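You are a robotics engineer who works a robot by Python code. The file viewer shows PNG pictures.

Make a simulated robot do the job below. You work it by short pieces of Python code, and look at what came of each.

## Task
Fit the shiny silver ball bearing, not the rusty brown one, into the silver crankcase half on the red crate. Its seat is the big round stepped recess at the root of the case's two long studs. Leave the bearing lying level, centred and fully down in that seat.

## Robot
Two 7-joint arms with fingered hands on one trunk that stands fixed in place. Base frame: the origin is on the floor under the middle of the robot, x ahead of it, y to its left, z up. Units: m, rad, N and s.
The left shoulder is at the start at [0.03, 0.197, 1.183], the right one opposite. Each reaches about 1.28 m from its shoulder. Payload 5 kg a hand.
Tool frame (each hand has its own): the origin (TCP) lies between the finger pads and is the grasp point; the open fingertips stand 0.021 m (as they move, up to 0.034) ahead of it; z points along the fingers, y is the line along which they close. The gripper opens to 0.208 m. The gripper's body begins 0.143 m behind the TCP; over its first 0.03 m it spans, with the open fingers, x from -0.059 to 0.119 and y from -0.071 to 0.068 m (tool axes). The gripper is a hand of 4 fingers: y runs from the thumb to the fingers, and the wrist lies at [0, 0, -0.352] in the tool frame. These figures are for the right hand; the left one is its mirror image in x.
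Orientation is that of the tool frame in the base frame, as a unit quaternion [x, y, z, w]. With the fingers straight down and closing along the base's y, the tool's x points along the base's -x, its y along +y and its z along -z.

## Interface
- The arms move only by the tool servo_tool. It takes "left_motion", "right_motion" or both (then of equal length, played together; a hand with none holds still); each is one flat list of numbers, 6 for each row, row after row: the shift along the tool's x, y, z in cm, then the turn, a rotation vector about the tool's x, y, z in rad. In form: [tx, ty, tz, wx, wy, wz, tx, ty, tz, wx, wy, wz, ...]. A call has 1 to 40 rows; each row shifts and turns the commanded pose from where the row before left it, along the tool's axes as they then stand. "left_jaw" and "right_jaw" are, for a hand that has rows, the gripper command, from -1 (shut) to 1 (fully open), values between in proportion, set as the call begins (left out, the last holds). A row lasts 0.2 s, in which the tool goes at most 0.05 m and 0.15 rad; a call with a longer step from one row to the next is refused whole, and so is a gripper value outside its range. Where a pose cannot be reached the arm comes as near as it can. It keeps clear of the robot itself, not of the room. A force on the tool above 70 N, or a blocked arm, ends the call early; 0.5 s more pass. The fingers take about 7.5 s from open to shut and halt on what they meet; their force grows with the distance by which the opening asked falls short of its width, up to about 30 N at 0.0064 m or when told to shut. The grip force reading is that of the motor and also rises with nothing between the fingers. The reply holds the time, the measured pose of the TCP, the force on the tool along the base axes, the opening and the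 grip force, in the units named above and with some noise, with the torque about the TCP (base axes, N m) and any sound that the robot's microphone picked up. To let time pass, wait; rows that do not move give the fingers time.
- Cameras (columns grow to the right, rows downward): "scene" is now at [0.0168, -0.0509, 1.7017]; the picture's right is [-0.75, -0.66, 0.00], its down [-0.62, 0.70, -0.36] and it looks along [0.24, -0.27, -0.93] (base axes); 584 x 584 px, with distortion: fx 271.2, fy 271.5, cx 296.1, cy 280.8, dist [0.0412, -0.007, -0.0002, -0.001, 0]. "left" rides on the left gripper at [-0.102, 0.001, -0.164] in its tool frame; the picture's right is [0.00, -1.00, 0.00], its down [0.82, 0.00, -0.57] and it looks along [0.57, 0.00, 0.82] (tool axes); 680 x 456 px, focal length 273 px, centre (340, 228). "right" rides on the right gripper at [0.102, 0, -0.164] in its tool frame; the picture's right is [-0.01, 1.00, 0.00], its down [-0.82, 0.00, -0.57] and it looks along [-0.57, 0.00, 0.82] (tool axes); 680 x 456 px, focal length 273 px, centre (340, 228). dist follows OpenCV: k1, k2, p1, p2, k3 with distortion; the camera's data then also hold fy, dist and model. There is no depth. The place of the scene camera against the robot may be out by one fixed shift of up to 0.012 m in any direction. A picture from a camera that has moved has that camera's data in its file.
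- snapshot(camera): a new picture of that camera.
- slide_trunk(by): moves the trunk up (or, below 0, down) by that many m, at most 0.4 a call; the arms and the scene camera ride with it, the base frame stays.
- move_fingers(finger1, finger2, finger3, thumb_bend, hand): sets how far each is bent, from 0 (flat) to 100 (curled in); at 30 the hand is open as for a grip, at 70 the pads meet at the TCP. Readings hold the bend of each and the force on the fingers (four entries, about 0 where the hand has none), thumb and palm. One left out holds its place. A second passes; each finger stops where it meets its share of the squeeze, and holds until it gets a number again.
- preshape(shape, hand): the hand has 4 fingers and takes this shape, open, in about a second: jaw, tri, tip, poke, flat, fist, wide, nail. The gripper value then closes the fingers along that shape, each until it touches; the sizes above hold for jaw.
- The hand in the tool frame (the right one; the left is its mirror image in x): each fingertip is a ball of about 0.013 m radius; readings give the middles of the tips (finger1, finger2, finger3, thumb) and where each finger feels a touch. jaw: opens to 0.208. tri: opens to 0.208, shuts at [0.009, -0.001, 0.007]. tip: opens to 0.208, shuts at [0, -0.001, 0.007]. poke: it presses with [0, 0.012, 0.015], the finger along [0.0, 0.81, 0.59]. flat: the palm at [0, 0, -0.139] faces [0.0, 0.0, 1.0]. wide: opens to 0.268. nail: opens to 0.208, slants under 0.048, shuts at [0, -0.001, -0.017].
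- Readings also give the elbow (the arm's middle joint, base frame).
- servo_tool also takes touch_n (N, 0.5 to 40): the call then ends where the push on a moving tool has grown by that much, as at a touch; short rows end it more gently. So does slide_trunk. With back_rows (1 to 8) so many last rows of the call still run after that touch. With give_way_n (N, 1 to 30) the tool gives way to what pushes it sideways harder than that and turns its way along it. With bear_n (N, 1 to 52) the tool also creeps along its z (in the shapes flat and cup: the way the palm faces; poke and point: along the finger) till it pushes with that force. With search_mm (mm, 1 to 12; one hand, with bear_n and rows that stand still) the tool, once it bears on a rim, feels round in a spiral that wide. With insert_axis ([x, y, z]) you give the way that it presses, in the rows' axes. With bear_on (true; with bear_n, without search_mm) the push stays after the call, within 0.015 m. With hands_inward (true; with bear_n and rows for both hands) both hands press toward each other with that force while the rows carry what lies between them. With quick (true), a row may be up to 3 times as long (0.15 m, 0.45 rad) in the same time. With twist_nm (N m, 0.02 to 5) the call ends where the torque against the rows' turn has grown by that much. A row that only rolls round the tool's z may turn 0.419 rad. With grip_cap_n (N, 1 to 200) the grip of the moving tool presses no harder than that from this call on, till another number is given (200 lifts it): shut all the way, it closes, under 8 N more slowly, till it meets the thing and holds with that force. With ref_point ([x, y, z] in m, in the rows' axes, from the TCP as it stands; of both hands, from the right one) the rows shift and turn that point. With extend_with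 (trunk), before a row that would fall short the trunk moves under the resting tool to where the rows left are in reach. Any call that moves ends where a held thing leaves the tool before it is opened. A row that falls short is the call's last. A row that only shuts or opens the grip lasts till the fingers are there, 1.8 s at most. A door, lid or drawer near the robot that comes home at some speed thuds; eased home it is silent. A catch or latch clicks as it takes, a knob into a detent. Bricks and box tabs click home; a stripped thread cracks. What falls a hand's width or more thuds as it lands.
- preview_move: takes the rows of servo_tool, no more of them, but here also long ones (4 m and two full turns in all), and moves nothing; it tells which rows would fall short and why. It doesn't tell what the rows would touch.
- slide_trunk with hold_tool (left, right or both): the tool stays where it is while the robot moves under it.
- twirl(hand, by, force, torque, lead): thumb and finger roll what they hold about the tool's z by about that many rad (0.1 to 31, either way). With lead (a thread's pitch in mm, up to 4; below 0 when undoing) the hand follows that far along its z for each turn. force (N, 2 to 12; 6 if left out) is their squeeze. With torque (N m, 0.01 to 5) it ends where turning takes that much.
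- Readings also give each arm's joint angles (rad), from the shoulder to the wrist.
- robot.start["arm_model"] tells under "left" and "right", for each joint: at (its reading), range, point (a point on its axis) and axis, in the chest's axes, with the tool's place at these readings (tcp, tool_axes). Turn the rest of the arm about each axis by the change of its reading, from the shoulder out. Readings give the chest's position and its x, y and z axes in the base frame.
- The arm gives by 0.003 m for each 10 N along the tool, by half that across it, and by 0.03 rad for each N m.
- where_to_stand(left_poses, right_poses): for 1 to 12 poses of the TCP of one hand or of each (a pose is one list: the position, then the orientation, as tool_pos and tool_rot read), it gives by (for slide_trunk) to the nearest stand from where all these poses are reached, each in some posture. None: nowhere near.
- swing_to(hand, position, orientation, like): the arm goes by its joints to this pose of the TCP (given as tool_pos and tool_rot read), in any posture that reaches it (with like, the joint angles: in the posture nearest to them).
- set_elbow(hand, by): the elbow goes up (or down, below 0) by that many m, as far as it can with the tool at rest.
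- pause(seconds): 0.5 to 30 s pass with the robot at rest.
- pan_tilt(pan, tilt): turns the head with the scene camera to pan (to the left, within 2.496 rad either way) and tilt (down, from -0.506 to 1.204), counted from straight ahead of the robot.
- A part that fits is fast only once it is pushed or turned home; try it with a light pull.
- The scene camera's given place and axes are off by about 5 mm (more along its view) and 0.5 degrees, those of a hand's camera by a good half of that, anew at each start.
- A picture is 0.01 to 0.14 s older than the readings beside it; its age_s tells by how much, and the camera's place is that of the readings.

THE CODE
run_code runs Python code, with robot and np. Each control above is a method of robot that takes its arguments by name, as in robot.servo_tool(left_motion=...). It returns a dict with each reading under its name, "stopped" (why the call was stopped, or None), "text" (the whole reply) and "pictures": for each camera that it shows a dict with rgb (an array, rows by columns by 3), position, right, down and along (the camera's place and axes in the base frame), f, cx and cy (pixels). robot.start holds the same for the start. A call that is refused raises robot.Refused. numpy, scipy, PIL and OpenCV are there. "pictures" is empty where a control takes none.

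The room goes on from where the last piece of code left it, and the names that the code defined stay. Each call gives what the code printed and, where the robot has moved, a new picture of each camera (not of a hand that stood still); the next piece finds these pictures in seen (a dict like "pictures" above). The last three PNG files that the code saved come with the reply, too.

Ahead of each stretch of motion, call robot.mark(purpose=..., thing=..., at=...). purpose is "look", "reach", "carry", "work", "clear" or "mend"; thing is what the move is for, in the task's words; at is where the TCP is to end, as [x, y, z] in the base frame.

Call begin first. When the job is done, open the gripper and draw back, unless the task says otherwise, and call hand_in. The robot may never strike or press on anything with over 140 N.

Request:
begin()

```text
The code runs in /workdir/runs/start0.
t: 0.0
left_tool_pos: [0.5442, -0.0876, 0.4875]
left_tool_rot: [-0.001, 1.0, 0.001, -0.001]
left_wrist_force: [-0.9, 0.8, 0.1]
left_ft_torque: [0.0, 0.01, -0.01]
left_width: 0.2078
left_finger_force: 0.1
left_shape: jaw
left_bend: [30.0, 30.0, 30.0, 30.0]
left_finger forces: [0.0, 0.1, 0.0, 0.0, 0.1, 0.0]
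left_fingertips: [[-0.037, 0.1166, 0.008], [0.0, 0.118, 0.0078], [0.0368, 0.1168, 0.0081], [0.0002, -0.1202, 0.0061]]
left_joint angles: [-0.569, 1.473, -0.316, 1.691, 0.073, 0.157, 2.005]
left_elbow: [0.4399, -0.0337, 1.2725]
right_tool_pos: [0.4129, -0.5701, 0.5243]
right_tool_rot: [0.0, 1.0, 0.001, 0.0]
right_wrist_force: [-0.2, 0.0, -0.3]
right_ft_torque: [-0.01, 0.01, 0.02]
right_width: 0.2075
right_finger_force: 0.0
right_shape: jaw
right_bend: [30.0, 30.0, 30.0, 30.0]
right_finger forces: [0.0, 0.0, 0.0, 0.1, 0.1, 0.0]
right_fingertips: [[0.0372, 0.1157, 0.0091], [0.0006, 0.1157, 0.0087], [-0.0367, 0.1157, 0.0087], [-0.0003, -0.1185, 0.0061]]
right_joint angles: [0.908, 0.935, 0.042, 1.887, -1.414, 0.253, -1.086]
right_elbow: [0.2845, -0.5871, 1.3084]
trunk travel left (down, up): [-0.035, 0.455]
chest position: [0.0044, -0.0038, 1.1809]
chest axes: [[1.0, -0.0002, -0.0035], [0.0002, 1.0, 0.0029], [0.0035, -0.0029, 1.0]]
head pan, tilt: [-0.845, 1.201]
at 0 s; pictures: scene, right, left
```

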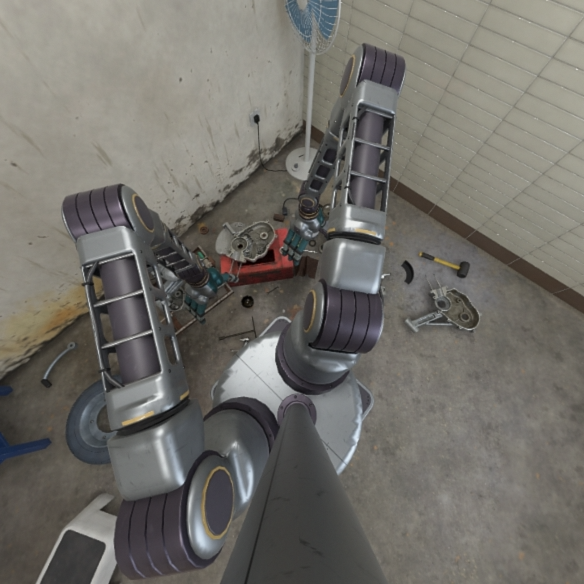

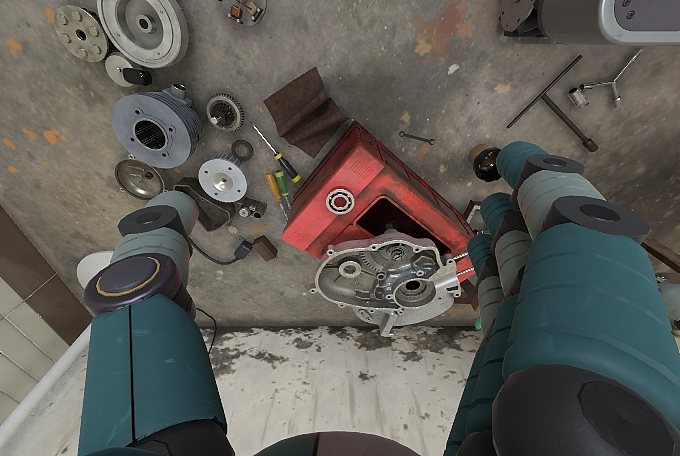

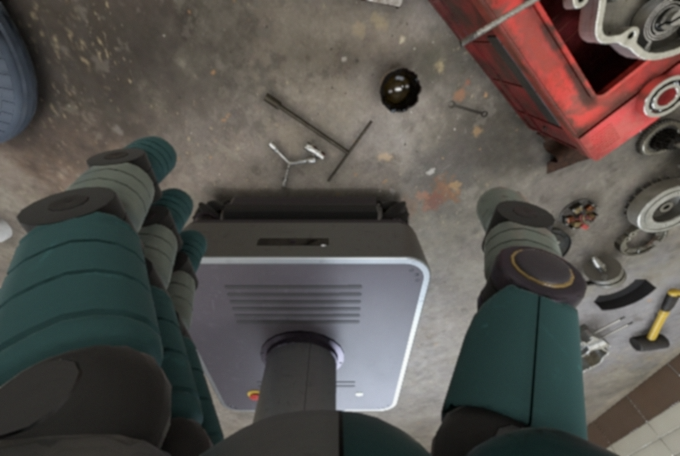

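```python
from PIL import Image
import cv2
S=robot.start
print(S.keys())
for k,p in S['pictures'].items():
    print(k,{a:(b if a!='rgb' else b.shape) for a,b in p.items()})
def crop(p,box,sc,name):
    im=Image.fromarray(p['rgb']).crop(box)
    im=im.resize((int(im.width*sc),int(im.height*sc)),Image.BICUBIC); im.save(name)
P0=S['pictures']
crop(P0['right'],(270,150,490,350),5,'a.png')
crop(P0['scene'],(190,190,350,320),7,'b.png')
crop(P0['left'],(480,0,680,180),5,'c.png')
print(S['arm_model'])
```

```text
dict_keys(['stopped', 'text', 't', 'left_tool_pos', 'left_tool_rot', 'left_wrist_force', 'left_ft_torque', 'left_width', 'left_finger_force', 'left_shape', 'left_bend', 'left_finger forces', 'left_fingertips', 'left_joint angles', 'left_elbow', 'right_tool_pos', 'right_tool_rot', 'right_wrist_force', 'right_ft_torque', 'right_width', 'right_finger_force', 'right_shape', 'right_bend', 'right_finger forces', 'right_fingertips', 'right_joint angles', 'right_elbow', 'trunk travel left (down, up)', 'chest position', 'chest axes', 'head pan, tilt', 'pictures', 'arm_model'])
scene {'position': array([ 0.0168, -0.0509,  1.7017]), 'right': array([-7.476e-01, -6.641e-01,  7.000e-04]), 'down': array([-0.6203,  0.6978, -0.3582]), 'along': array([ 0.2374, -0.2682, -0.9336]), 'f': 271.2, 'cx': 296.1, 'cy': 280.8, 'fy': 271.5, 'dist': array([ 0.0412, -0.007 , -0.0002, -0.001 ,  0.    ]), 'model': 'radial', 'age_s': 0.048, 'rgb': (584, 584, 3)}
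right {'position': array([ 0.3098, -0.5689,  0.6906]), 'right': array([0.0041, 1.    , 0.0033]), 'down': array([ 0.8209, -0.0052,  0.5711]), 'along': array([ 5.711e-01,  5.000e-04, -8.209e-01]), 'f': 273.2, 'cx': 340.0, 'cy': 228.0, 'age_s': 0.042, 'rgb': (456, 680, 3)}
left {'position': array([ 0.6478, -0.087 ,  0.6524]), 'right': array([ 3.e-03, -1.e+00, -3.e-04]), 'down': array([-0.8206, -0.0026,  0.5716]), 'along': array([-0.5716, -0.0015, -0.8206]), 'f': 273.2, 'cx': 340.0, 'cy': 228.0, 'age_s': 0.039, 'rgb': (456, 680, 3)}
{'left': {'at': [-0.56933, 1.47341, -0.3166, 1.69035, 0.07365, 0.15656, 2.00626], 'range': [[-2.25147, 2.25147], [-1.46608, 2.05949], [-2.56563, 2.56563], [0.03491, 2.56563], [-2.86234, 2.86234], [-2.00713, 2.00713], [-3.00197, 3.00197]], 'point': [[0.0264, 0.1388, -0.1658], [0.0259, 0.2003, 0.0012], [0.146, 0.1328, 0.0414], [0.4372, -0.03, 0.0936], [0.4951, -0.0607, -0.0387], [0.5393, -0.0819, -0.335], [0.5398, -0.0823, -0.405]], 'axis': [[-0.0033, 0.3456, 0.9384], [0.5401, 0.7904, -0.2892], [-0.8373, 0.4698, -0.2796], [0.4867, 0.8735, 0.0102], [-0.1474, 0.0706, 0.9866], [0.422, 0.9066, -0.0018], [-0.0061, 0.0048, 1.0]], 'slides': [False, False, False, False, False, False, False], 'tcp': [0.5415, -0.0836, -0.6871], 'tool_axes': [[-1.0, 0.0003, -0.0061], [0.0003, 1.0, -0.0048], [0.0061, -0.0048, -1.0]]}, 'right': {'at': [0.9067, 0.93532, 0.04136, 1.88653, -1.41284, 0.25377, -1.08542], 'range': [[-2.25147, 2.25147], [-1.46608, 2.05949], [-2.56563, 2.56563], [0.03491, 2.56563], [-2.86234, 2.86234], [-2.00713, 2.00713], [-3.00197, 3.00197]], 'point': [[0.0264, -0.1329, -0.165], [0.0259, -0.1935, 0.0024], [0.0969, -0.308, 0.0518], [0.2799, -0.5813, 0.1281], [0.3377, -0.5999, -0.0066], [0.4061, -0.5659, -0.297], [0.4065, -0.5662, -0.367]], 'axis': [[0.0033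, 0.3402, -0.9404], [0.7867, 0.5796, 0.2124], [0.4948, -0.7979, 0.3443], [0.7708, 0.5859, 0.25], [0.2278, 0.1131, -0.9671], [-0.4664, 0.8846, -0.0064], [0.0058, -0.0042, -1.0]], 'slides': [False, False, False, False, False, False, False], 'tcp': [0.4081, -0.5674, -0.6491], 'tool_axes': [[-1.0, 0.0002, -0.0058], [0.0002, 1.0, -0.0042], [0.0058, -0.0042, -1.0]]}}
at 0 s; pictures: a.png, b.png, c.png
```

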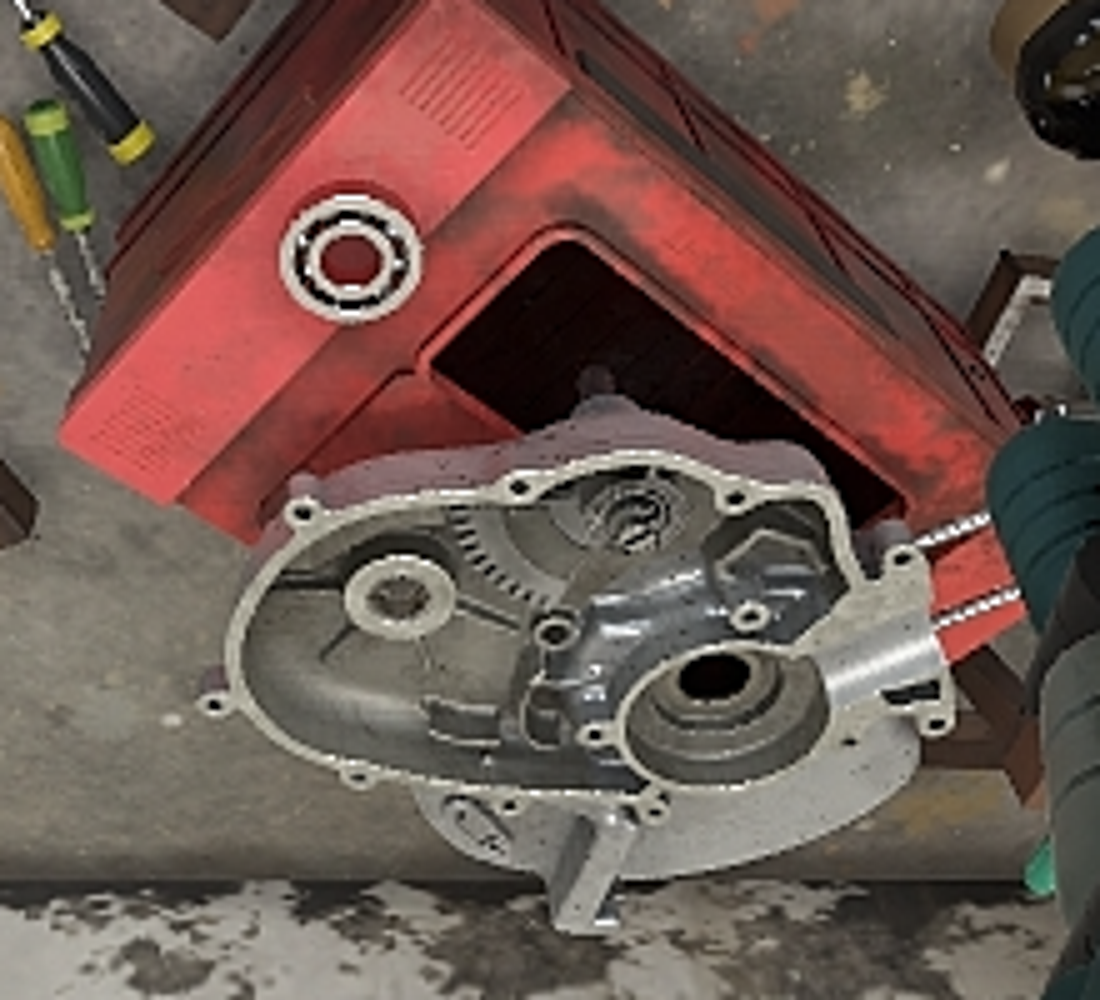

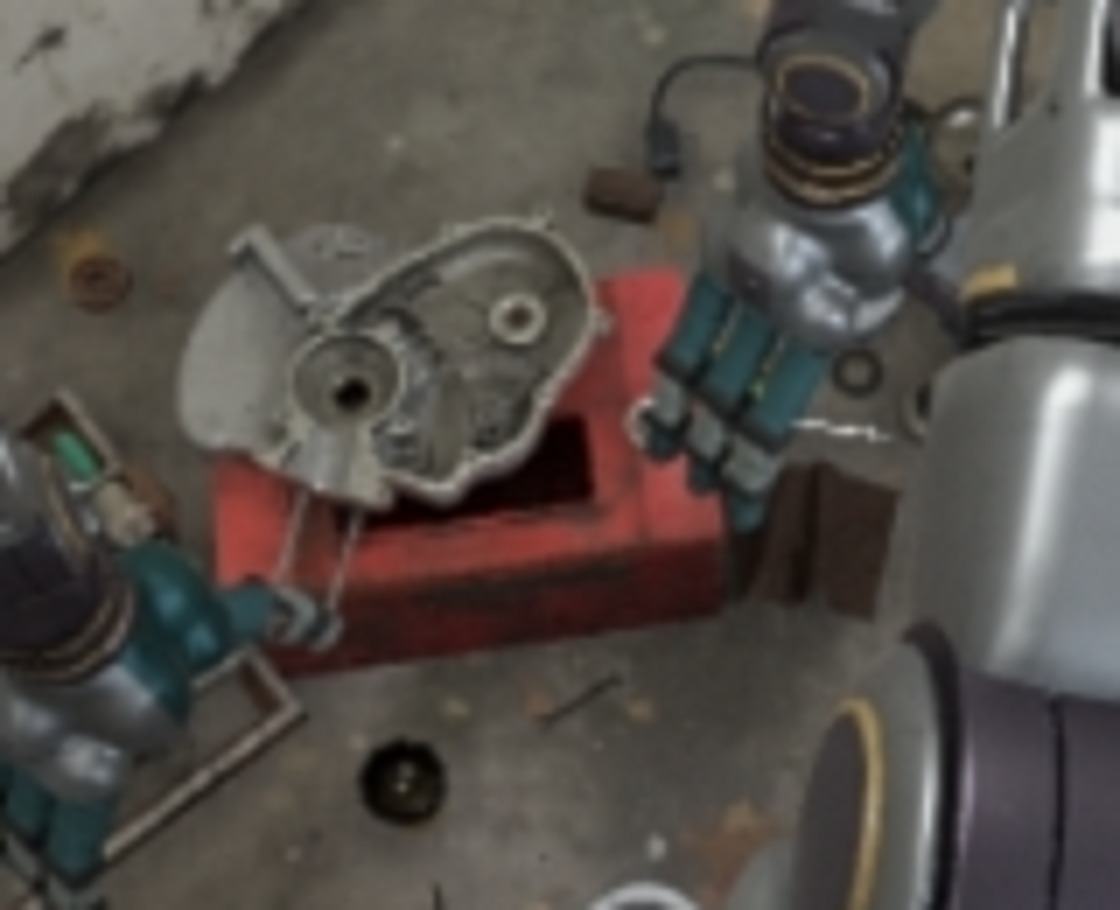

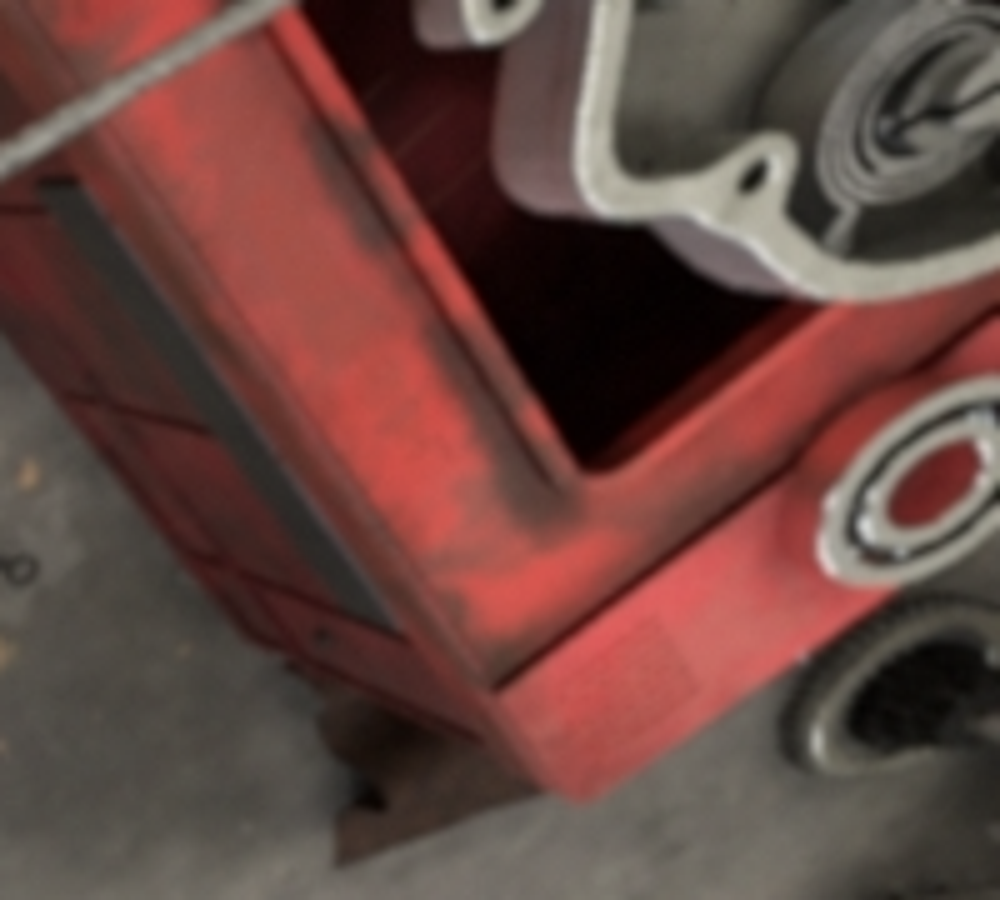

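```python
from scipy.spatial.transform import Rotation as R
from scipy.optimize import least_squares
def ray(p,u,v):
    if 'dist' in p:
        K=np.array([[p['f'],0,p['cx']],[0,p['fy'],p['cy']],[0,0,1]])
        x,y=cv2.undistortPoints(np.array([[[u,v]]],float),K,np.array(p['dist']))[0,0]
    else:
        x,y=(u-p['cx'])/p['f'],(v-p['cy'])/p['f']
    d=np.array(p['along'])+x*np.array(p['right'])+y*np.array(p['down'])
    return np.array(p['position']),d/np.linalg.norm(d)
def proj(p,X):
    X=np.atleast_2d(X)-np.array(p['position'])
    c=np.stack([X@p['right'],X@p['down'],X@p['along']],1)
    if 'dist' in p:
        K=np.array([[p['f'],0,p['cx']],[0,p['fy'],p['cy']],[0,0,1]])
        return cv2.projectPoints(c,np.zeros(3),np.zeros(3),K,np.array(p['dist']))[0][:,0]
    return np.stack([p['cx']+p['f']*c[:,0]/c[:,2],p['cy']+p['f']*c[:,1]/c[:,2]],1)
def tri(obs):
    A=np.zeros((3,3));b=np.zeros(3)
    for p,u,v in obs:
        o,d=ray(p,u,v);M=np.eye(3)-np.outer(d,d);A+=M;b+=M@o
    X=np.linalg.solve(A,b)
    return X,[ (proj(p,X)[0]-[u,v]).round(1) for p,u,v in obs]
def onz(p,u,v,z):
    o,d=ray(p,u,v);return o+d*(z-o[2])/d[2]
r=lambda x,y:(P0['right'],270+x/5-.4,150+y/5-.4)
s=lambda x,y:(P0['scene'],190+x/7-.43,190+y/7-.43)
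l=lambda x,y:(P0['left'],480+x/5-.4,y/5-.4)
print('bearing',tri([r(351,259),l(938,481)]))
print('bearing3',tri([r(351,259),l(938,481),s(655,420)]))
print('crate corner',tri([r(570,85),l(497,690)]))
print('hole',tri([r(736,498),l(757,176)]))
print('boss',tri([r(400,597),s(518,317)]))
print('rim',tri([r(722,720),s(346,380)]))
print('dark',tri([r(714,678),s(350,392)]))
crop(P0['right'],(385,260,465,320),14,'a.png')
crop(P0['right'],(318,180,363,225),20,'b.png')
crop(P0['right'],(0,0,340,300),3,'c.png')
```

```text
bearing (array([ 0.57888772, -0.56884567,  0.21074801]), [array([-0. ,  0.1]), array([-0.2,  0.1])])
bearing3 (array([ 0.58221386, -0.57163781,  0.21350147]), [array([-1.4,  2.2]), array([ 5.1, -2.1]), array([0.2, 1.7])])
crate corner (array([ 0.51267489, -0.484488  ,  0.19375881]), [array([0., 0.]), array([-0.1,  0. ])])
hole (array([ 0.65182688, -0.4172897 ,  0.27283125]), [array([ 0.2, -0.2]), array([ 0.5, -0.4])])
boss (array([ 0.72498611, -0.55238605,  0.25826399]), [array([-1.9,  2.3]), array([0. , 1.1])])
rim (array([ 0.78242263, -0.4071062 ,  0.27655759]), [array([-1.3,  1.9]), array([0.1, 0.9])])
dark (array([ 0.78270178, -0.40623432,  0.25297401]), [array([-1.6,  2.5]), array([0.2, 1.1])])
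at 0 s; pictures: a.png, b.png, c.png
```

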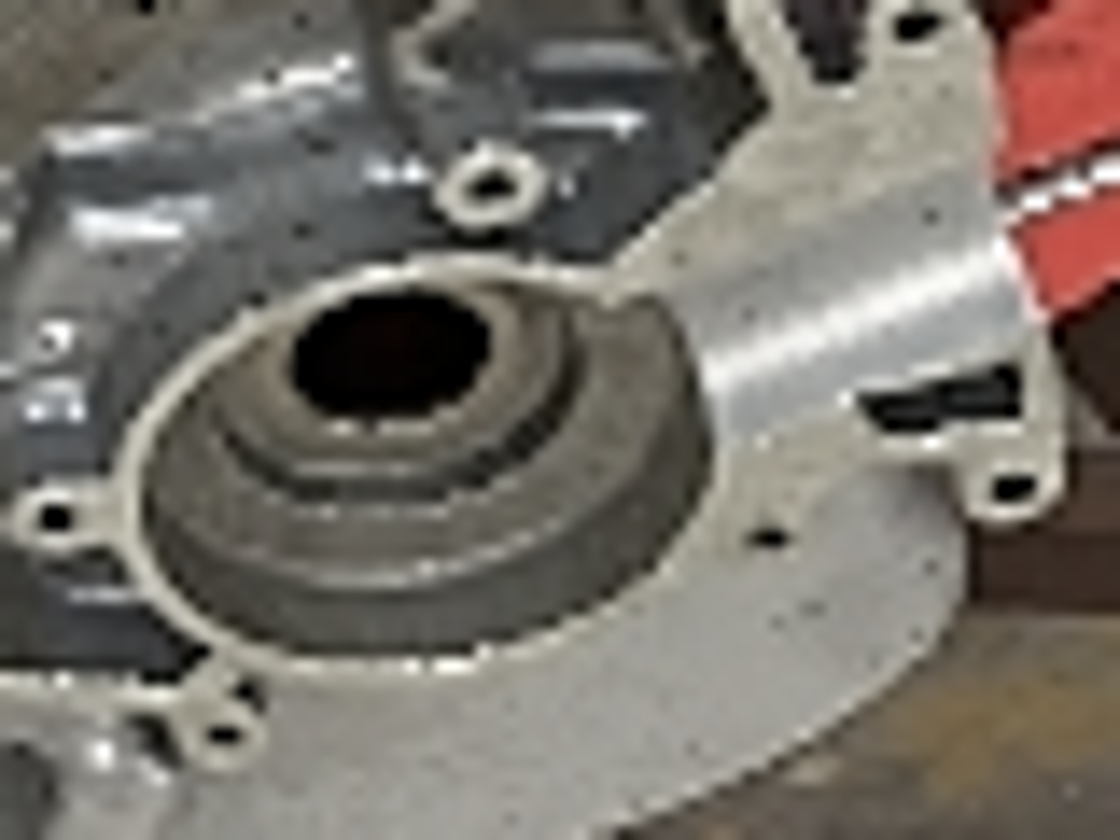

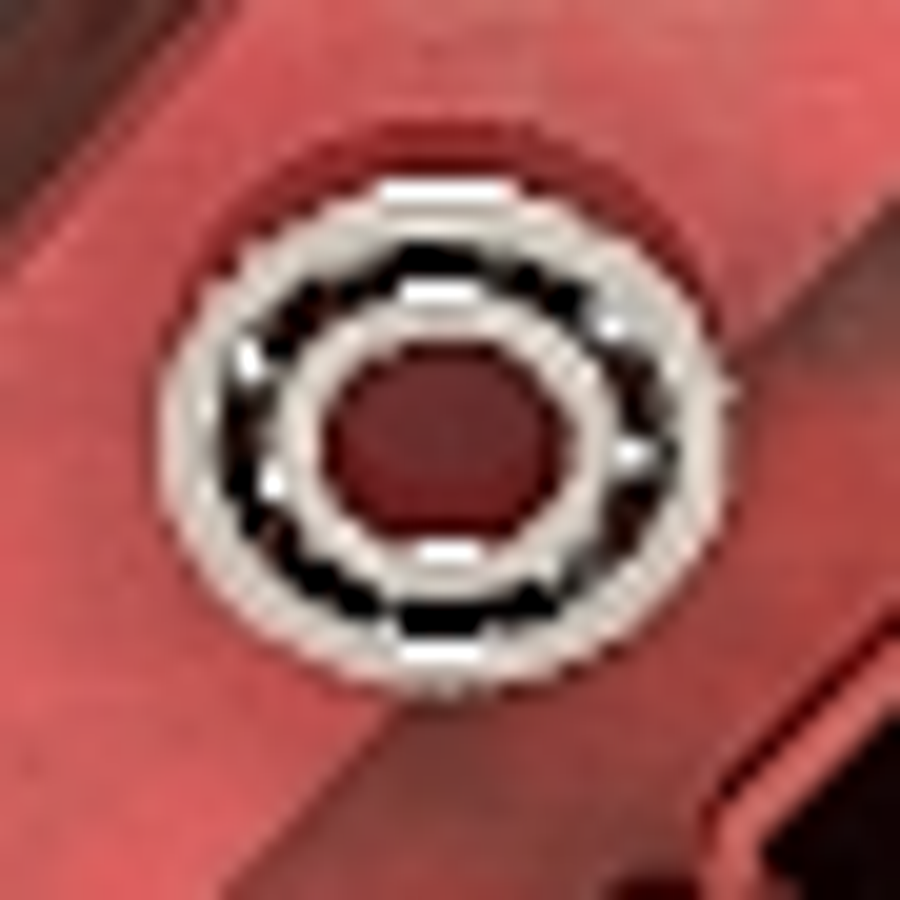

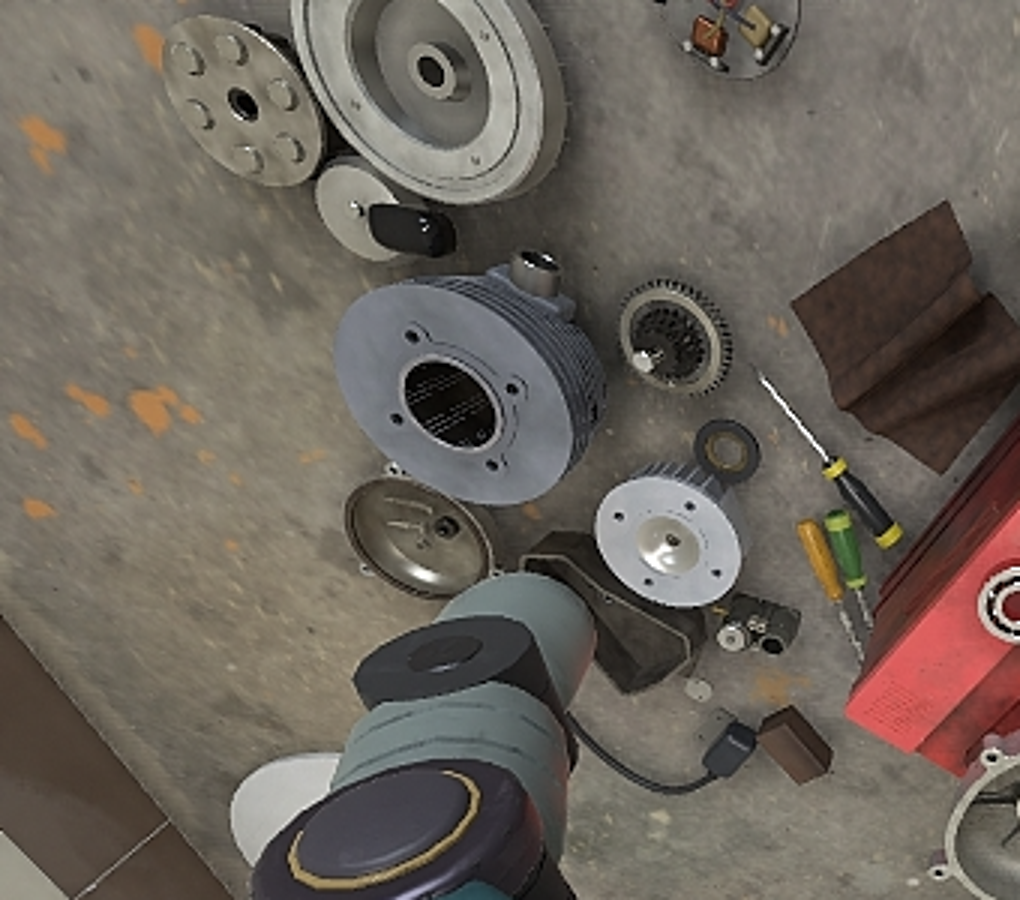

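```python
def snap(cam,n=6):
    ps=[robot.snapshot(camera=cam)['pictures'][cam] for i in range(n)]
    p=dict(ps[-1]); p['rgb']=np.mean([q['rgb'] for q in ps],0).round().astype(np.uint8)
    for k in ['position','right','down','along']:
        p[k]=np.mean([q[k] for q in ps],0)
    return p
A={c:snap(c,6) for c in ['right','left','scene']}
for c in A: print(c,A[c]['position'],A[c]['along'])
crop(A['right'],(385,260,465,320),14,'a.png')
crop(A['right'],(60,120,680,456),2.2,'b.png')
crop(A['scene'],(150,180,340,340),6,'c.png')
q=lambda x,y,z:onz(A['right'],385+x/14-.46,260+y/14-.46,z)
rim=[(140,490),(170,405),(250,335),(350,293),(460,278),(560,290),(716,450),(690,520),(620,588),(520,638),(400,657),(280,650),(190,595)]
pts=np.array([q(x,y,0.2728) for x,y in rim])
def circ(pts):
    f=lambda c:np.linalg.norm(pts[:,:2]-c[:2],axis=1)-c[2]
    s_=least_squares(f,[*pts[:,:2].mean(0),.03]);return s_.x,np.round(s_.fun*1e3,1)
print(circ(pts))
for nm,pp in dict(floor=[(215,535),(280,572),(370,588),(470,570),(560,530),(640,450)],seattop=[(215,420),(240,475),(310,508),(400,512),(480,487),(555,430),(585,360)],seatbot=[(235,430),(290,470),(370,480),(460,462),(530,410),(562,350)],hole=[(292,360),(320,405),(380,418),(450,398),(492,340),(460,300)]).items():
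    for z in [.26,.255,.25,.245,.24]:
        print(nm,z,circ(np.array([q(x,y,z) for x,y in pp]))[0])
print('channel',q(720,455,.2728),q(1040,325,.2728),q(630,290,.2728),q(985,165,.2728))
```

```text
right [ 0.3098 -0.5689  0.6906] [ 5.711e-01  5.000e-04 -8.209e-01]
left [ 0.6478 -0.087   0.6524] [-0.5716 -0.0015 -0.8206]
scene [ 0.0168 -0.0509  1.7017] [ 0.2374 -0.2682 -0.9336]
(array([ 0.78038364, -0.40165093,  0.04509562]), array([ 0.3,  0.8,  0.4, -0.1, -0.6, -0.9,  0.7,  0.6,  0. , -0.1, -1. ,
        0.5, -0.7]))
floor 0.26 [ 0.78269345 -0.40099308  0.03896707]
floor 0.255 [ 0.78818455 -0.39904339  0.03941954]
floor 0.25 [ 0.79367565 -0.39709371  0.03987201]
floor 0.245 [ 0.79916675 -0.39514402  0.04032449]
floor 0.24 [ 0.80465785 -0.39319434  0.04077696]
seattop 0.26 [ 0.77398885 -0.40456196  0.02975662]
seattop 0.255 [ 0.77937887 -0.40265372  0.03010214]
seattop 0.25 [ 0.7847689  -0.40074547  0.03044767]
seattop 0.245 [ 0.79015892 -0.39883723  0.03079319]
seattop 0.24 [ 0.79554894 -0.39692898  0.03113872]
seatbot 0.26 [ 0.76831267 -0.40658528  0.02746   ]
seatbot 0.255 [ 0.77363678 -0.40470053  0.02777886]
seatbot 0.25 [ 0.77896089 -0.40281578  0.02809771]
seatbot 0.245 [ 0.78428501 -0.40093103  0.02841657]
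seatbot 0.24 [ 0.78960912 -0.39904628  0.02873543]
hole 0.26 [ 0.76564345 -0.40648657  0.01547658]
hole 0.255 [ 0.77093657 -0.40460067  0.01565629]
hole 0.25 [ 0.77622969 -0.40271477  0.01583599]
hole 0.245 [ 0.78152281 -0.40082887  0.0160157 ]
hole 0.24 [ 0.78681593 -0.39894298  0.01619541]
channel [ 0.77578032 -0.35535734  0.2728    ] [ 0.74680138 -0.31146726  0.2728    ] [ 0.73869474 -0.37648781  0.2728    ] [ 0.71273455 -0.32803836  0.2728    ]
at 0 s; pictures: a.png, b.png, c.png
```

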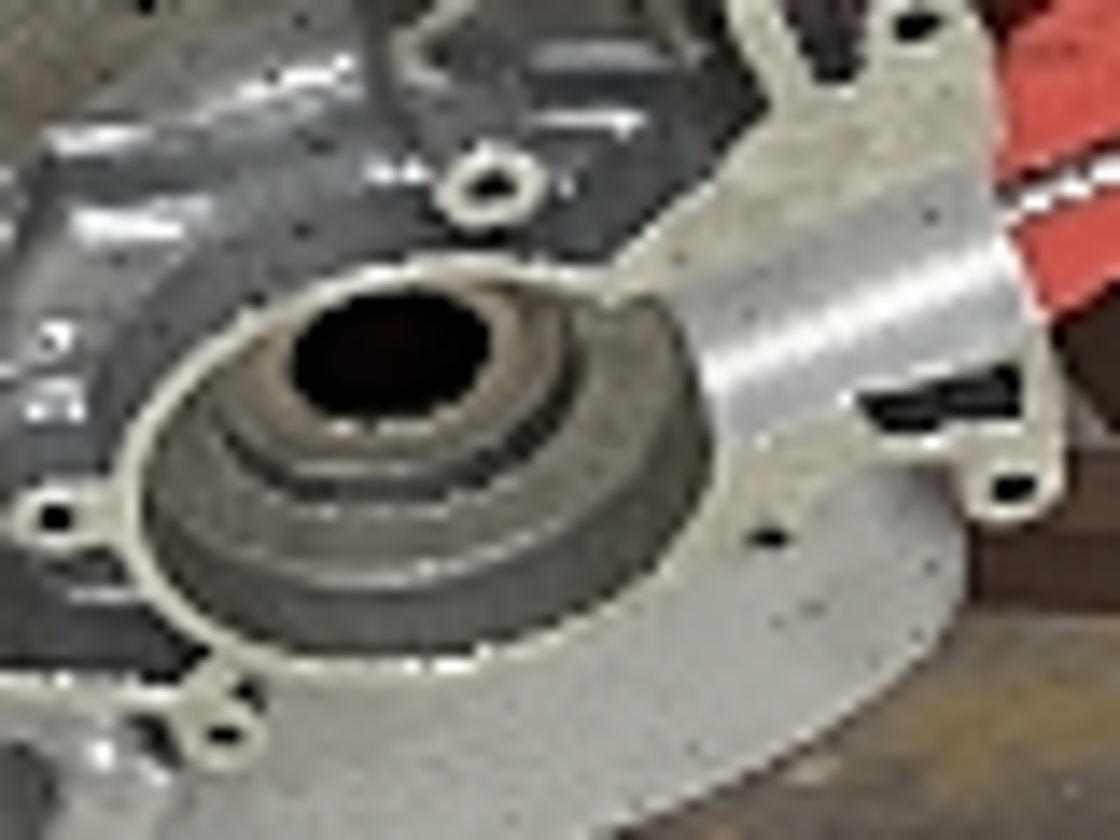

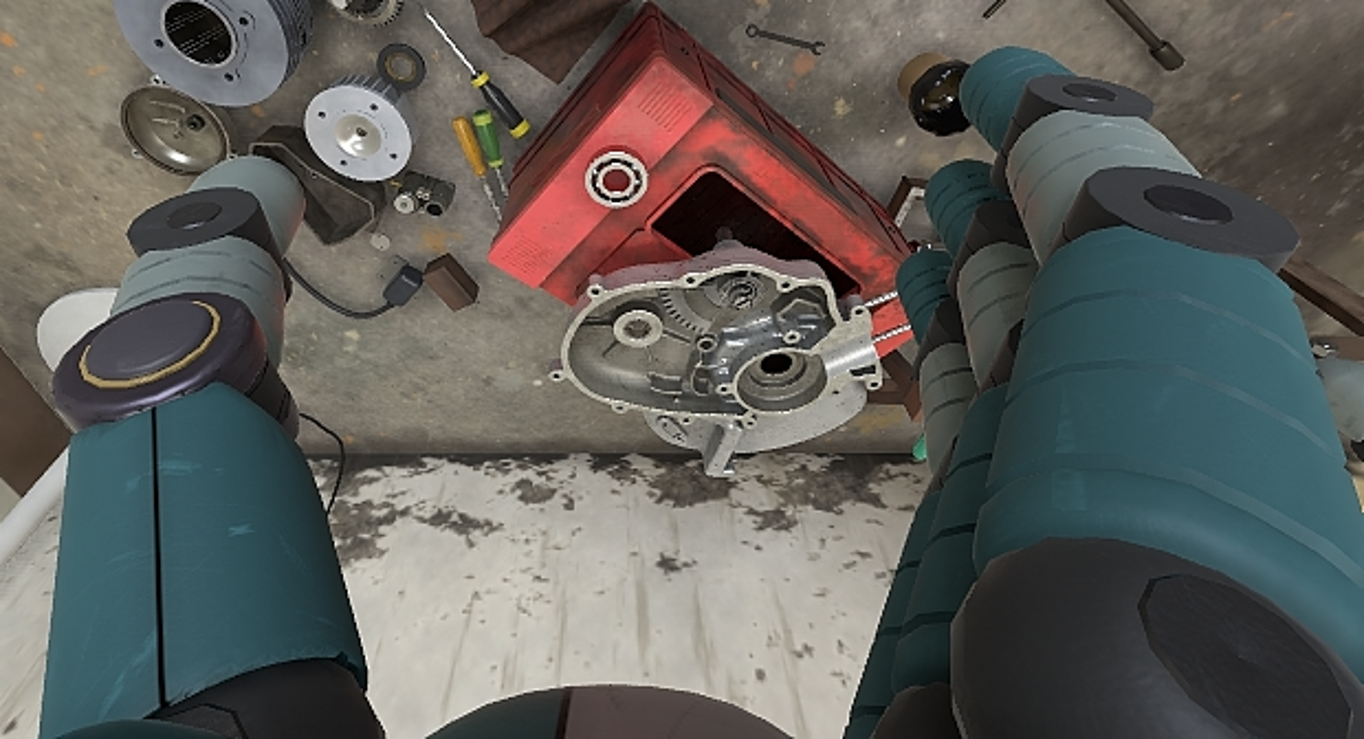

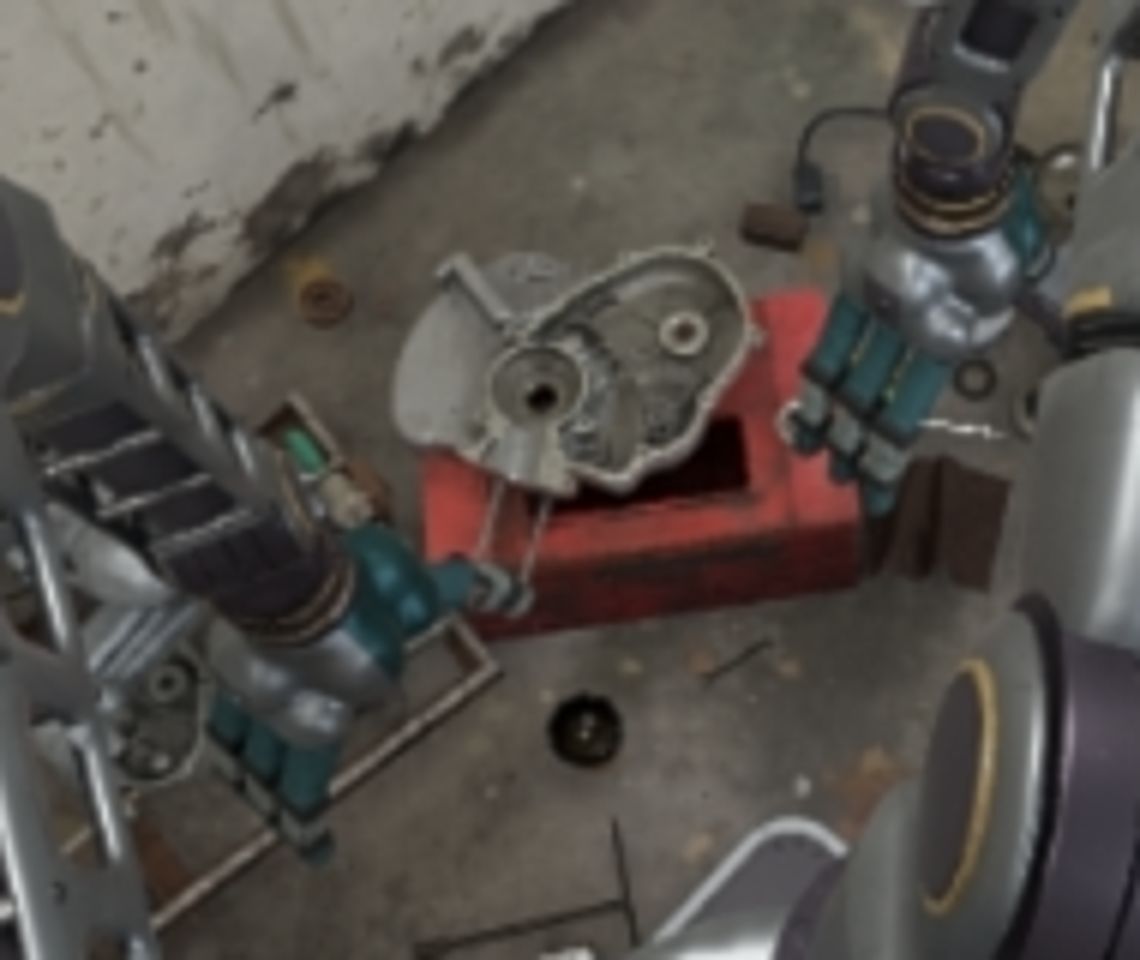

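```python
from PIL import ImageDraw
def ring(c,r_,z=None,n=90,Rm=np.eye(3)):
    a=np.linspace(0,2*np.pi,n,endpoint=False)
    c=np.array([c[0],c[1],c[2] if z is None else z])
    return c+np.stack([r_*np.cos(a),r_*np.sin(a),0*a],1)@Rm.T
def overlay(p,box,sc,sets,name,gam=1):
    rgb=(255*(p['rgb']/255.)**gam).astype(np.uint8)
    im=Image.fromarray(rgb).crop(box)
    im=im.resize((int(im.width*sc),int(im.height*sc)),Image.BICUBIC);d=ImageDraw.Draw(im)
    for X,col in sets:
        for u,v in proj(p,X):
            x=(u-box[0]+.5)*sc-.5;y=(v-box[1]+.5)*sc-.5
            d.ellipse([x-1.5,y-1.5,x+1.5,y+1.5],fill=col)
    im.save(name)
C=np.array([0.7804,-0.4017,0.2728])
e=np.array([-.51,.86,0]);n_=np.array([.86,.51,0]);Z=np.array([0,0,1.])
def chan(dep,w=.0205,L=None):
    a=np.linspace(0,np.pi,20);t=w*np.cos(a)
    s_=np.sqrt(.045**2-t**2) if L is None else L+0*t
    return C+s_[:,None]*e+t[:,None]*n_-dep*np.sin(a)[:,None]*Z
overlay(A['right'],(385,260,465,320),14,[(ring(C,.045),'red'),(ring(C,.045,.2565),'yellow'),(ring(C,.030,.2545),'cyan'),(ring(C,.030,.2465),'lime'),(ring(C,.016,.2462),'magenta'),(chan(.02),'blue'),(chan(.01),'orange'),(chan(.02,L=.096),'blue'),(chan(.01,L=.096),'orange')],'a.png',.8)
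overlay(A['scene'],(215,225,265,285),16,[(ring(C,.045),'red')],'b.png',.8)
R0=R.from_quat([0,1,0,0])
def ori(yaw,th,ph):
    # yaw about base z; th: wrist leans to tool +x (camera side); ph: wrist leans to tool +y (finger side)
    return R.from_euler('z',yaw,degrees=True)*R0*R.from_euler('y',-th,degrees=True)*R.from_euler('x',ph,degrees=True)
for th,ph in [(0,0),(5,5),(10,5),(15,5),(15,0)]:
    o=ori(30,th,ph);print(th,ph,o.apply([0,0,1]).round(2))
    p1=[0.77,-0.384,0.275];p2=[0.57,-0.55,0.22]
    print(robot.where_to_stand(right_poses=[p1+list(o.as_quat()),p2+list(o.as_quat())])['text'], np.linalg.norm(np.array(p1)+o.apply([0,0,-.352])-[.03,-.197,1.183]))
```

```text
0 0 [ 0.  0. -1.]
by: None 0.9443013290258572
5 5 [ 0.12 -0.03 -0.99]
by: None 0.9112984365515628
10 5 [ 0.19  0.01 -0.98]
by: None 0.896946945215786
15 5 [ 0.27  0.05 -0.96]
by: None 0.8853490391483314
15 0 [ 0.22  0.13 -0.97]
by: None 0.9020824893208199
at 0 s; pictures: scene, a.png, b.png
```

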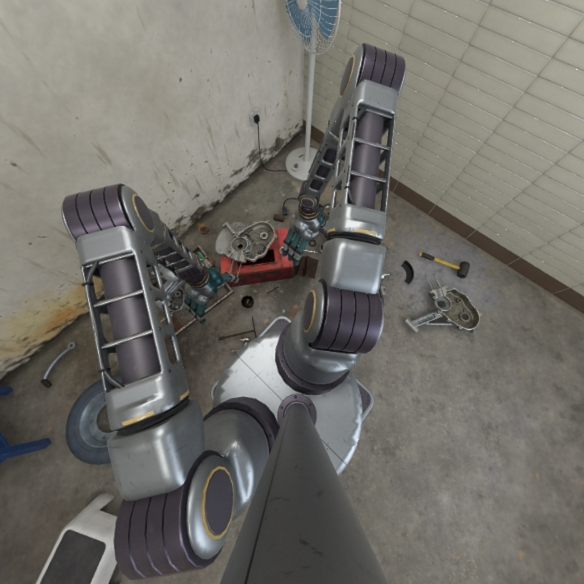

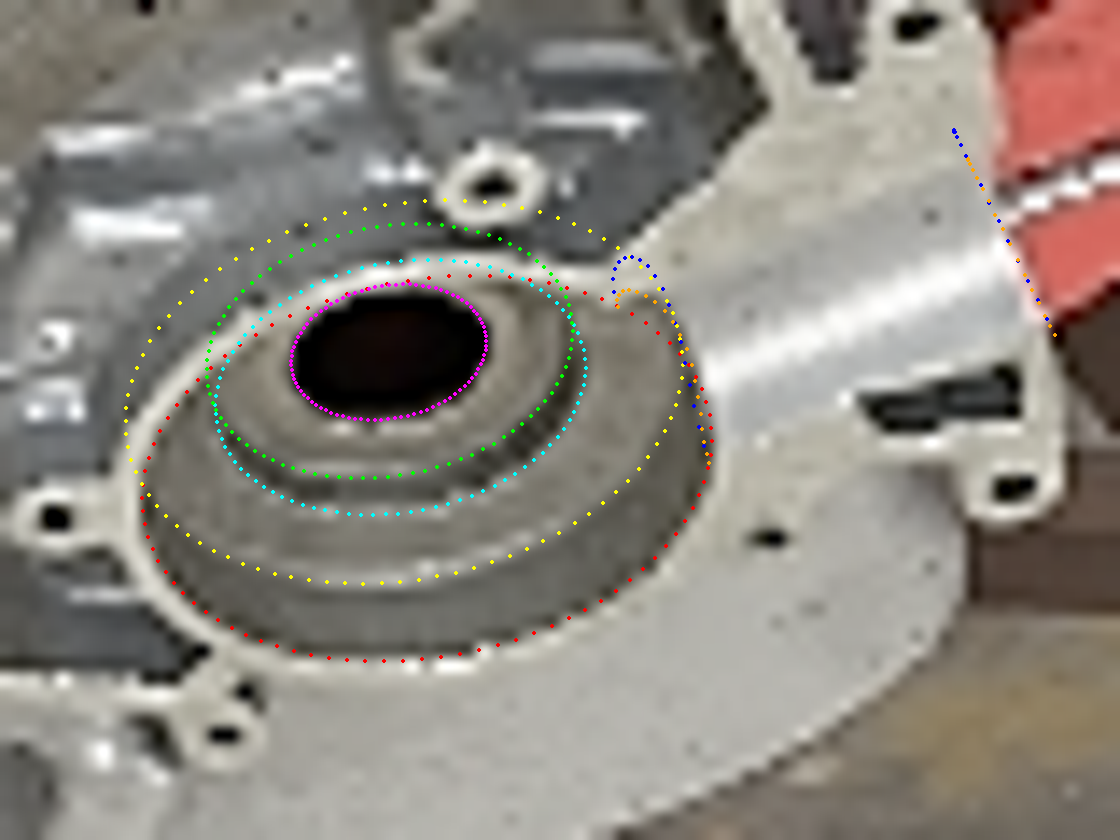

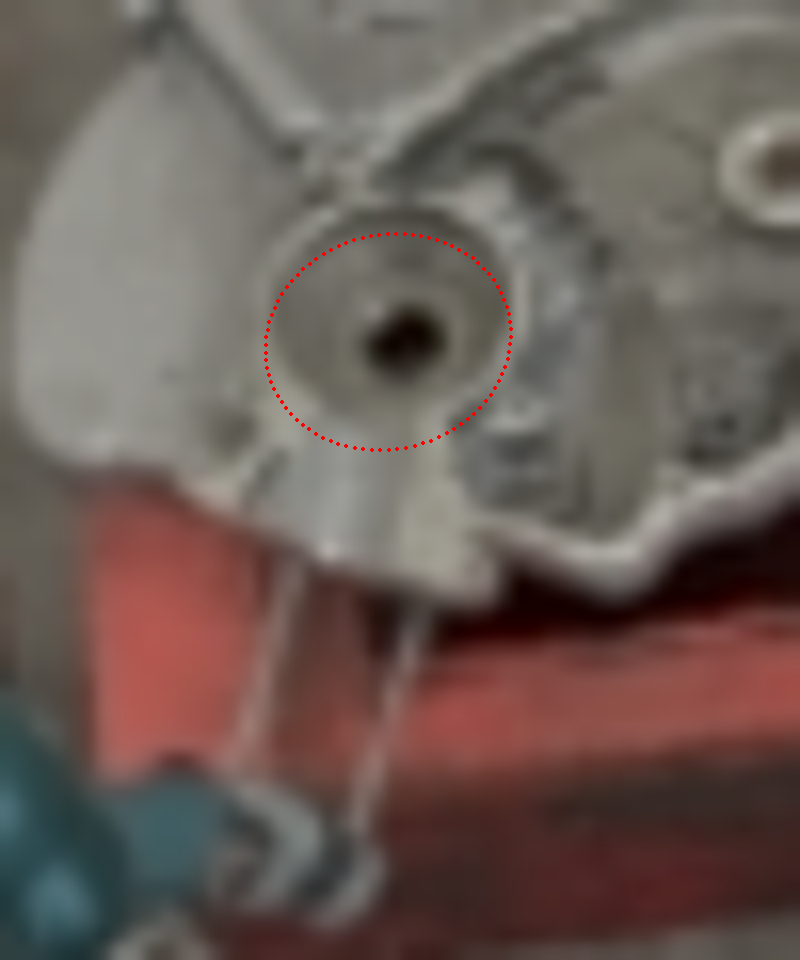

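```python
cmd={'p':np.array(S['right_tool_pos']),'R':R.from_quat(S['right_tool_rot'])}
def rows_of(poses,p=None,Rr=None):
    p=cmd['p'] if p is None else p; Rr=cmd['R'] if Rr is None else Rr
    out=[]
    for q_,Q in poses:
        q_=np.array(q_,float)
        out+=list(Rr.inv().apply(q_-p)*100)+list((Rr.inv()*Q).as_rotvec());p,Rr=q_,Q
    return [float(x) for x in out]
for yaw,th,ph in [(30,0,0),(30,10,5),(30,15,5),(30,25,5),(0,15,0),(0,25,0),(-15,20,0)]:
    o=ori(yaw,th,ph)
    print(yaw,th,ph)
    print('  ',robot.preview_move(right_motion=rows_of([([0.57,-0.55,0.22],o),([0.6,-0.55,0.32],o),([0.77,-0.384,0.32],o),([0.77,-0.384,0.27],o)]))['text'])
    print('  ',[robot.where_to_stand(right_poses=[pp+list(o.as_quat())])['text'] for pp in ([0.57,-0.55,0.22],[0.77,-0.384,0.27])])
```

```text
30 0 0
   right hand would fall short: row 4 (row 4: the arm is stretched; short by 0.031 m and 0.0 rad; no clear posture reaches the last pose from here; it does with the tool turned by [-0.14, -0.506, 0.0] rad about the base axes; with extend_with the robot looks for a place from which the rows are in reach)
right fingertips at the last pose, as now bent (base frame): [[0.678, -0.302, 0.262], [0.71, -0.283, 0.262], [0.742, -0.265, 0.262], [0.828, -0.487, 0.266]]
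   ['by: None', 'by: None']
30 10 5
   every row is in reach
right fingertips at the last pose, as now bent (base frame): [[0.682, -0.301, 0.246], [0.714, -0.283, 0.253], [0.745, -0.265, 0.259], [0.827, -0.487, 0.276]]
   ['by: 0.0', 'by: None']
30 15 5
   every row is in reach
right fingertips at the last pose, as now bent (base frame): [[0.684, -0.3, 0.243], [0.715, -0.282, 0.253], [0.746, -0.264, 0.263], [0.827, -0.488, 0.276]]
   ['by: 0.0', 'by: None']
30 25 5
   every row is in reach
right fingertips at the last pose, as now bent (base frame): [[0.689, -0.297, 0.238], [0.718, -0.281, 0.254], [0.747, -0.264, 0.27], [0.826, -0.488, 0.276]]
   ['by: 0.0', 'by: 0.0']
0 15 0
   every row is in reach
right fingertips at the last pose, as now bent (base frame): [[0.735, -0.268, 0.253], [0.771, -0.268, 0.263], [0.806, -0.268, 0.272], [0.77, -0.503, 0.266]]
   ['by: 0.0', 'by: None']
0 25 0
   every row is in reach
right fingertips at the last pose, as now bent (base frame): [[0.739, -0.268, 0.248], [0.772, -0.268, 0.263], [0.806, -0.268, 0.279], [0.771, -0.503, 0.266]]
   ['by: 0.0', 'by: 0.0']
-15 20 0
   every row is in reach
right fingertips at the last pose, as now bent (base frame): [[0.768, -0.264, 0.25], [0.801, -0.273, 0.263], [0.835, -0.282, 0.276], [0.739, -0.499, 0.266]]
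   ['by: 0.0', 'by: 0.0']
at 0 s; pictures: scene
```

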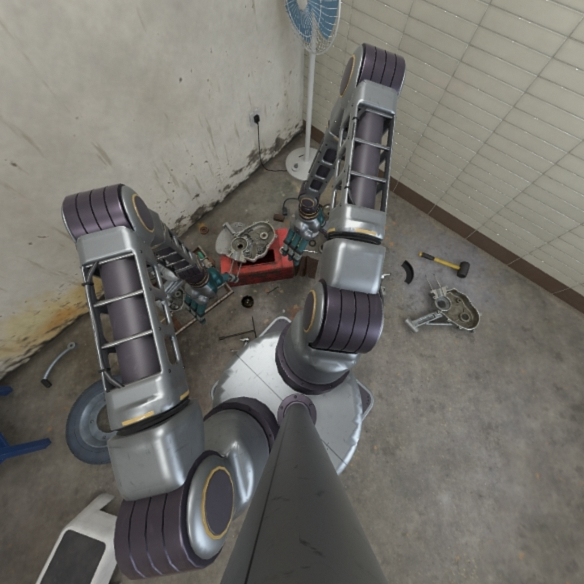

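```python
from scipy.spatial.transform import Slerp
def show(r_):
    print('t',r_['t'],'stopped',r_['stopped'])
    for k in r_:
        if k.startswith('right_') or k in('sound','chest position'): print(' ',k,r_[k])
    print('  tips base',tips(r_).round(4).tolist())
def tips(r_):
    return np.array(r_['right_tool_pos'])+R.from_quat(r_['right_tool_rot']).apply(np.array(r_['right_fingertips']))
def sync(r_):
    cmd['p']=np.array(r_['right_tool_pos']);cmd['R']=R.from_quat(r_['right_tool_rot'])
def line(p1,R1,n,ease=True,ctrl=None):
    t=np.arange(1,n+1)/n
    if ease:t=(1-np.cos(np.pi*t))/2
    sl=Slerp([0,1],R.concatenate([cmd['R'],R1]))
    P=[cmd['p']]+[np.array(c,float) for c in (ctrl or [])]+[np.array(p1,float)]
    def bez(u):
        Q=P
        while len(Q)>1:Q=[a*(1-u)+b*u for a,b in zip(Q[:-1],Q[1:])]
        return Q[0]
    return [(bez(u),sl(min(u,1))) for u in t]
def go(poses,**kw):
    global last
    last=robot.servo_tool(right_motion=rows_of(poses),**kw)
    if last['stopped'] or 'bear_n' in kw: sync(last)
    else: cmd['p'],cmd['R']=np.array(poses[-1][0]),poses[-1][1]
    show(last);return last
B=np.array([0.5789,-0.5688,0.2107])
Rg=ori(30.5,18,-1.4)
hov=B-Rg.apply([0,-.001,.016])+[0,0,.04]
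robot.mark(purpose='reach',thing='shiny silver ball bearing',at=[float(x) for x in hov-[0,0,.04]])
r_=robot.slide_trunk(by=-0.032)
r_=robot.preshape(shape='tip',hand='right');show(r_);sync(r_)
go(line(hov,Rg,22,ctrl=[hov+[-.02,0,.11]]),right_jaw=-0.25)
```

```text
t 2.0 stopped None
  right_tool_pos [0.4123, -0.5704, 0.4922]
  right_tool_rot [0.0, 1.0, 0.002, 0.0]
  right_wrist_force [0.5, 0.4, 0.6]
  right_ft_torque [0.03, 0.01, 0.02]
  right_width 0.2075
  right_finger_force 0.1
  right_shape tip
  right_bend [1.0, 30.0, 1.0, 26.0]
  right_finger forces [0.1, 0.0, 0.1, 0.1, 0.1, 0.0]
  right_fingertips [[0.037, 0.1622, -0.0183], [0.0006, 0.1157, 0.0087], [-0.0363, 0.1624, -0.0181], [-0.0001, -0.1196, 0.0058]]
  right_joint angles [0.909, 0.935, 0.044, 1.885, -1.398, 0.257, -1.101]
  right_elbow [0.2861, -0.5858, 1.2747]
  chest position [0.0042, -0.0034, 1.1489]
  tips base [[0.3753, -0.4083, 0.5111], [0.4117, -0.4547, 0.484], [0.4486, -0.4081, 0.5109], [0.4124, -0.69, 0.4859]]
t 7.5 stopped None
  right_tool_pos [0.5724, -0.5709, 0.2686]
  right_tool_rot [-0.259, 0.953, 0.052, 0.146]
  right_wrist_force [0.1, -0.4, 0.2]
  right_ft_torque [0.02, -0.04, 0.01]
  right_width 0.0781
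  right_finger_force 0.0
  right_shape tip
  right_bend [0.0, 55.0, 0.0, 55.0]
  right_finger forces [0.0, 0.0, 0.0, 0.0, 0.0, 0.1]
  right_fingertips [[0.0364, 0.1644, -0.02], [-0.0003, 0.053, 0.0078], [-0.0371, 0.164, -0.02], [-0.0003, -0.0553, 0.0056]]
  right_joint angles [1.244, 1.592, 0.604, 1.11, -1.169, 0.429, -2.396]
  right_elbow [0.2052, -0.6005, 0.956]
  chest position [0.0042, -0.0035, 1.149]
  tips base [[0.4537, -0.4504, 0.2804], [0.5476, -0.5238, 0.2625], [0.5144, -0.4155, 0.3028], [0.6022, -0.6174, 0.2621]]
at 8 s; pictures: scene, right, left
```

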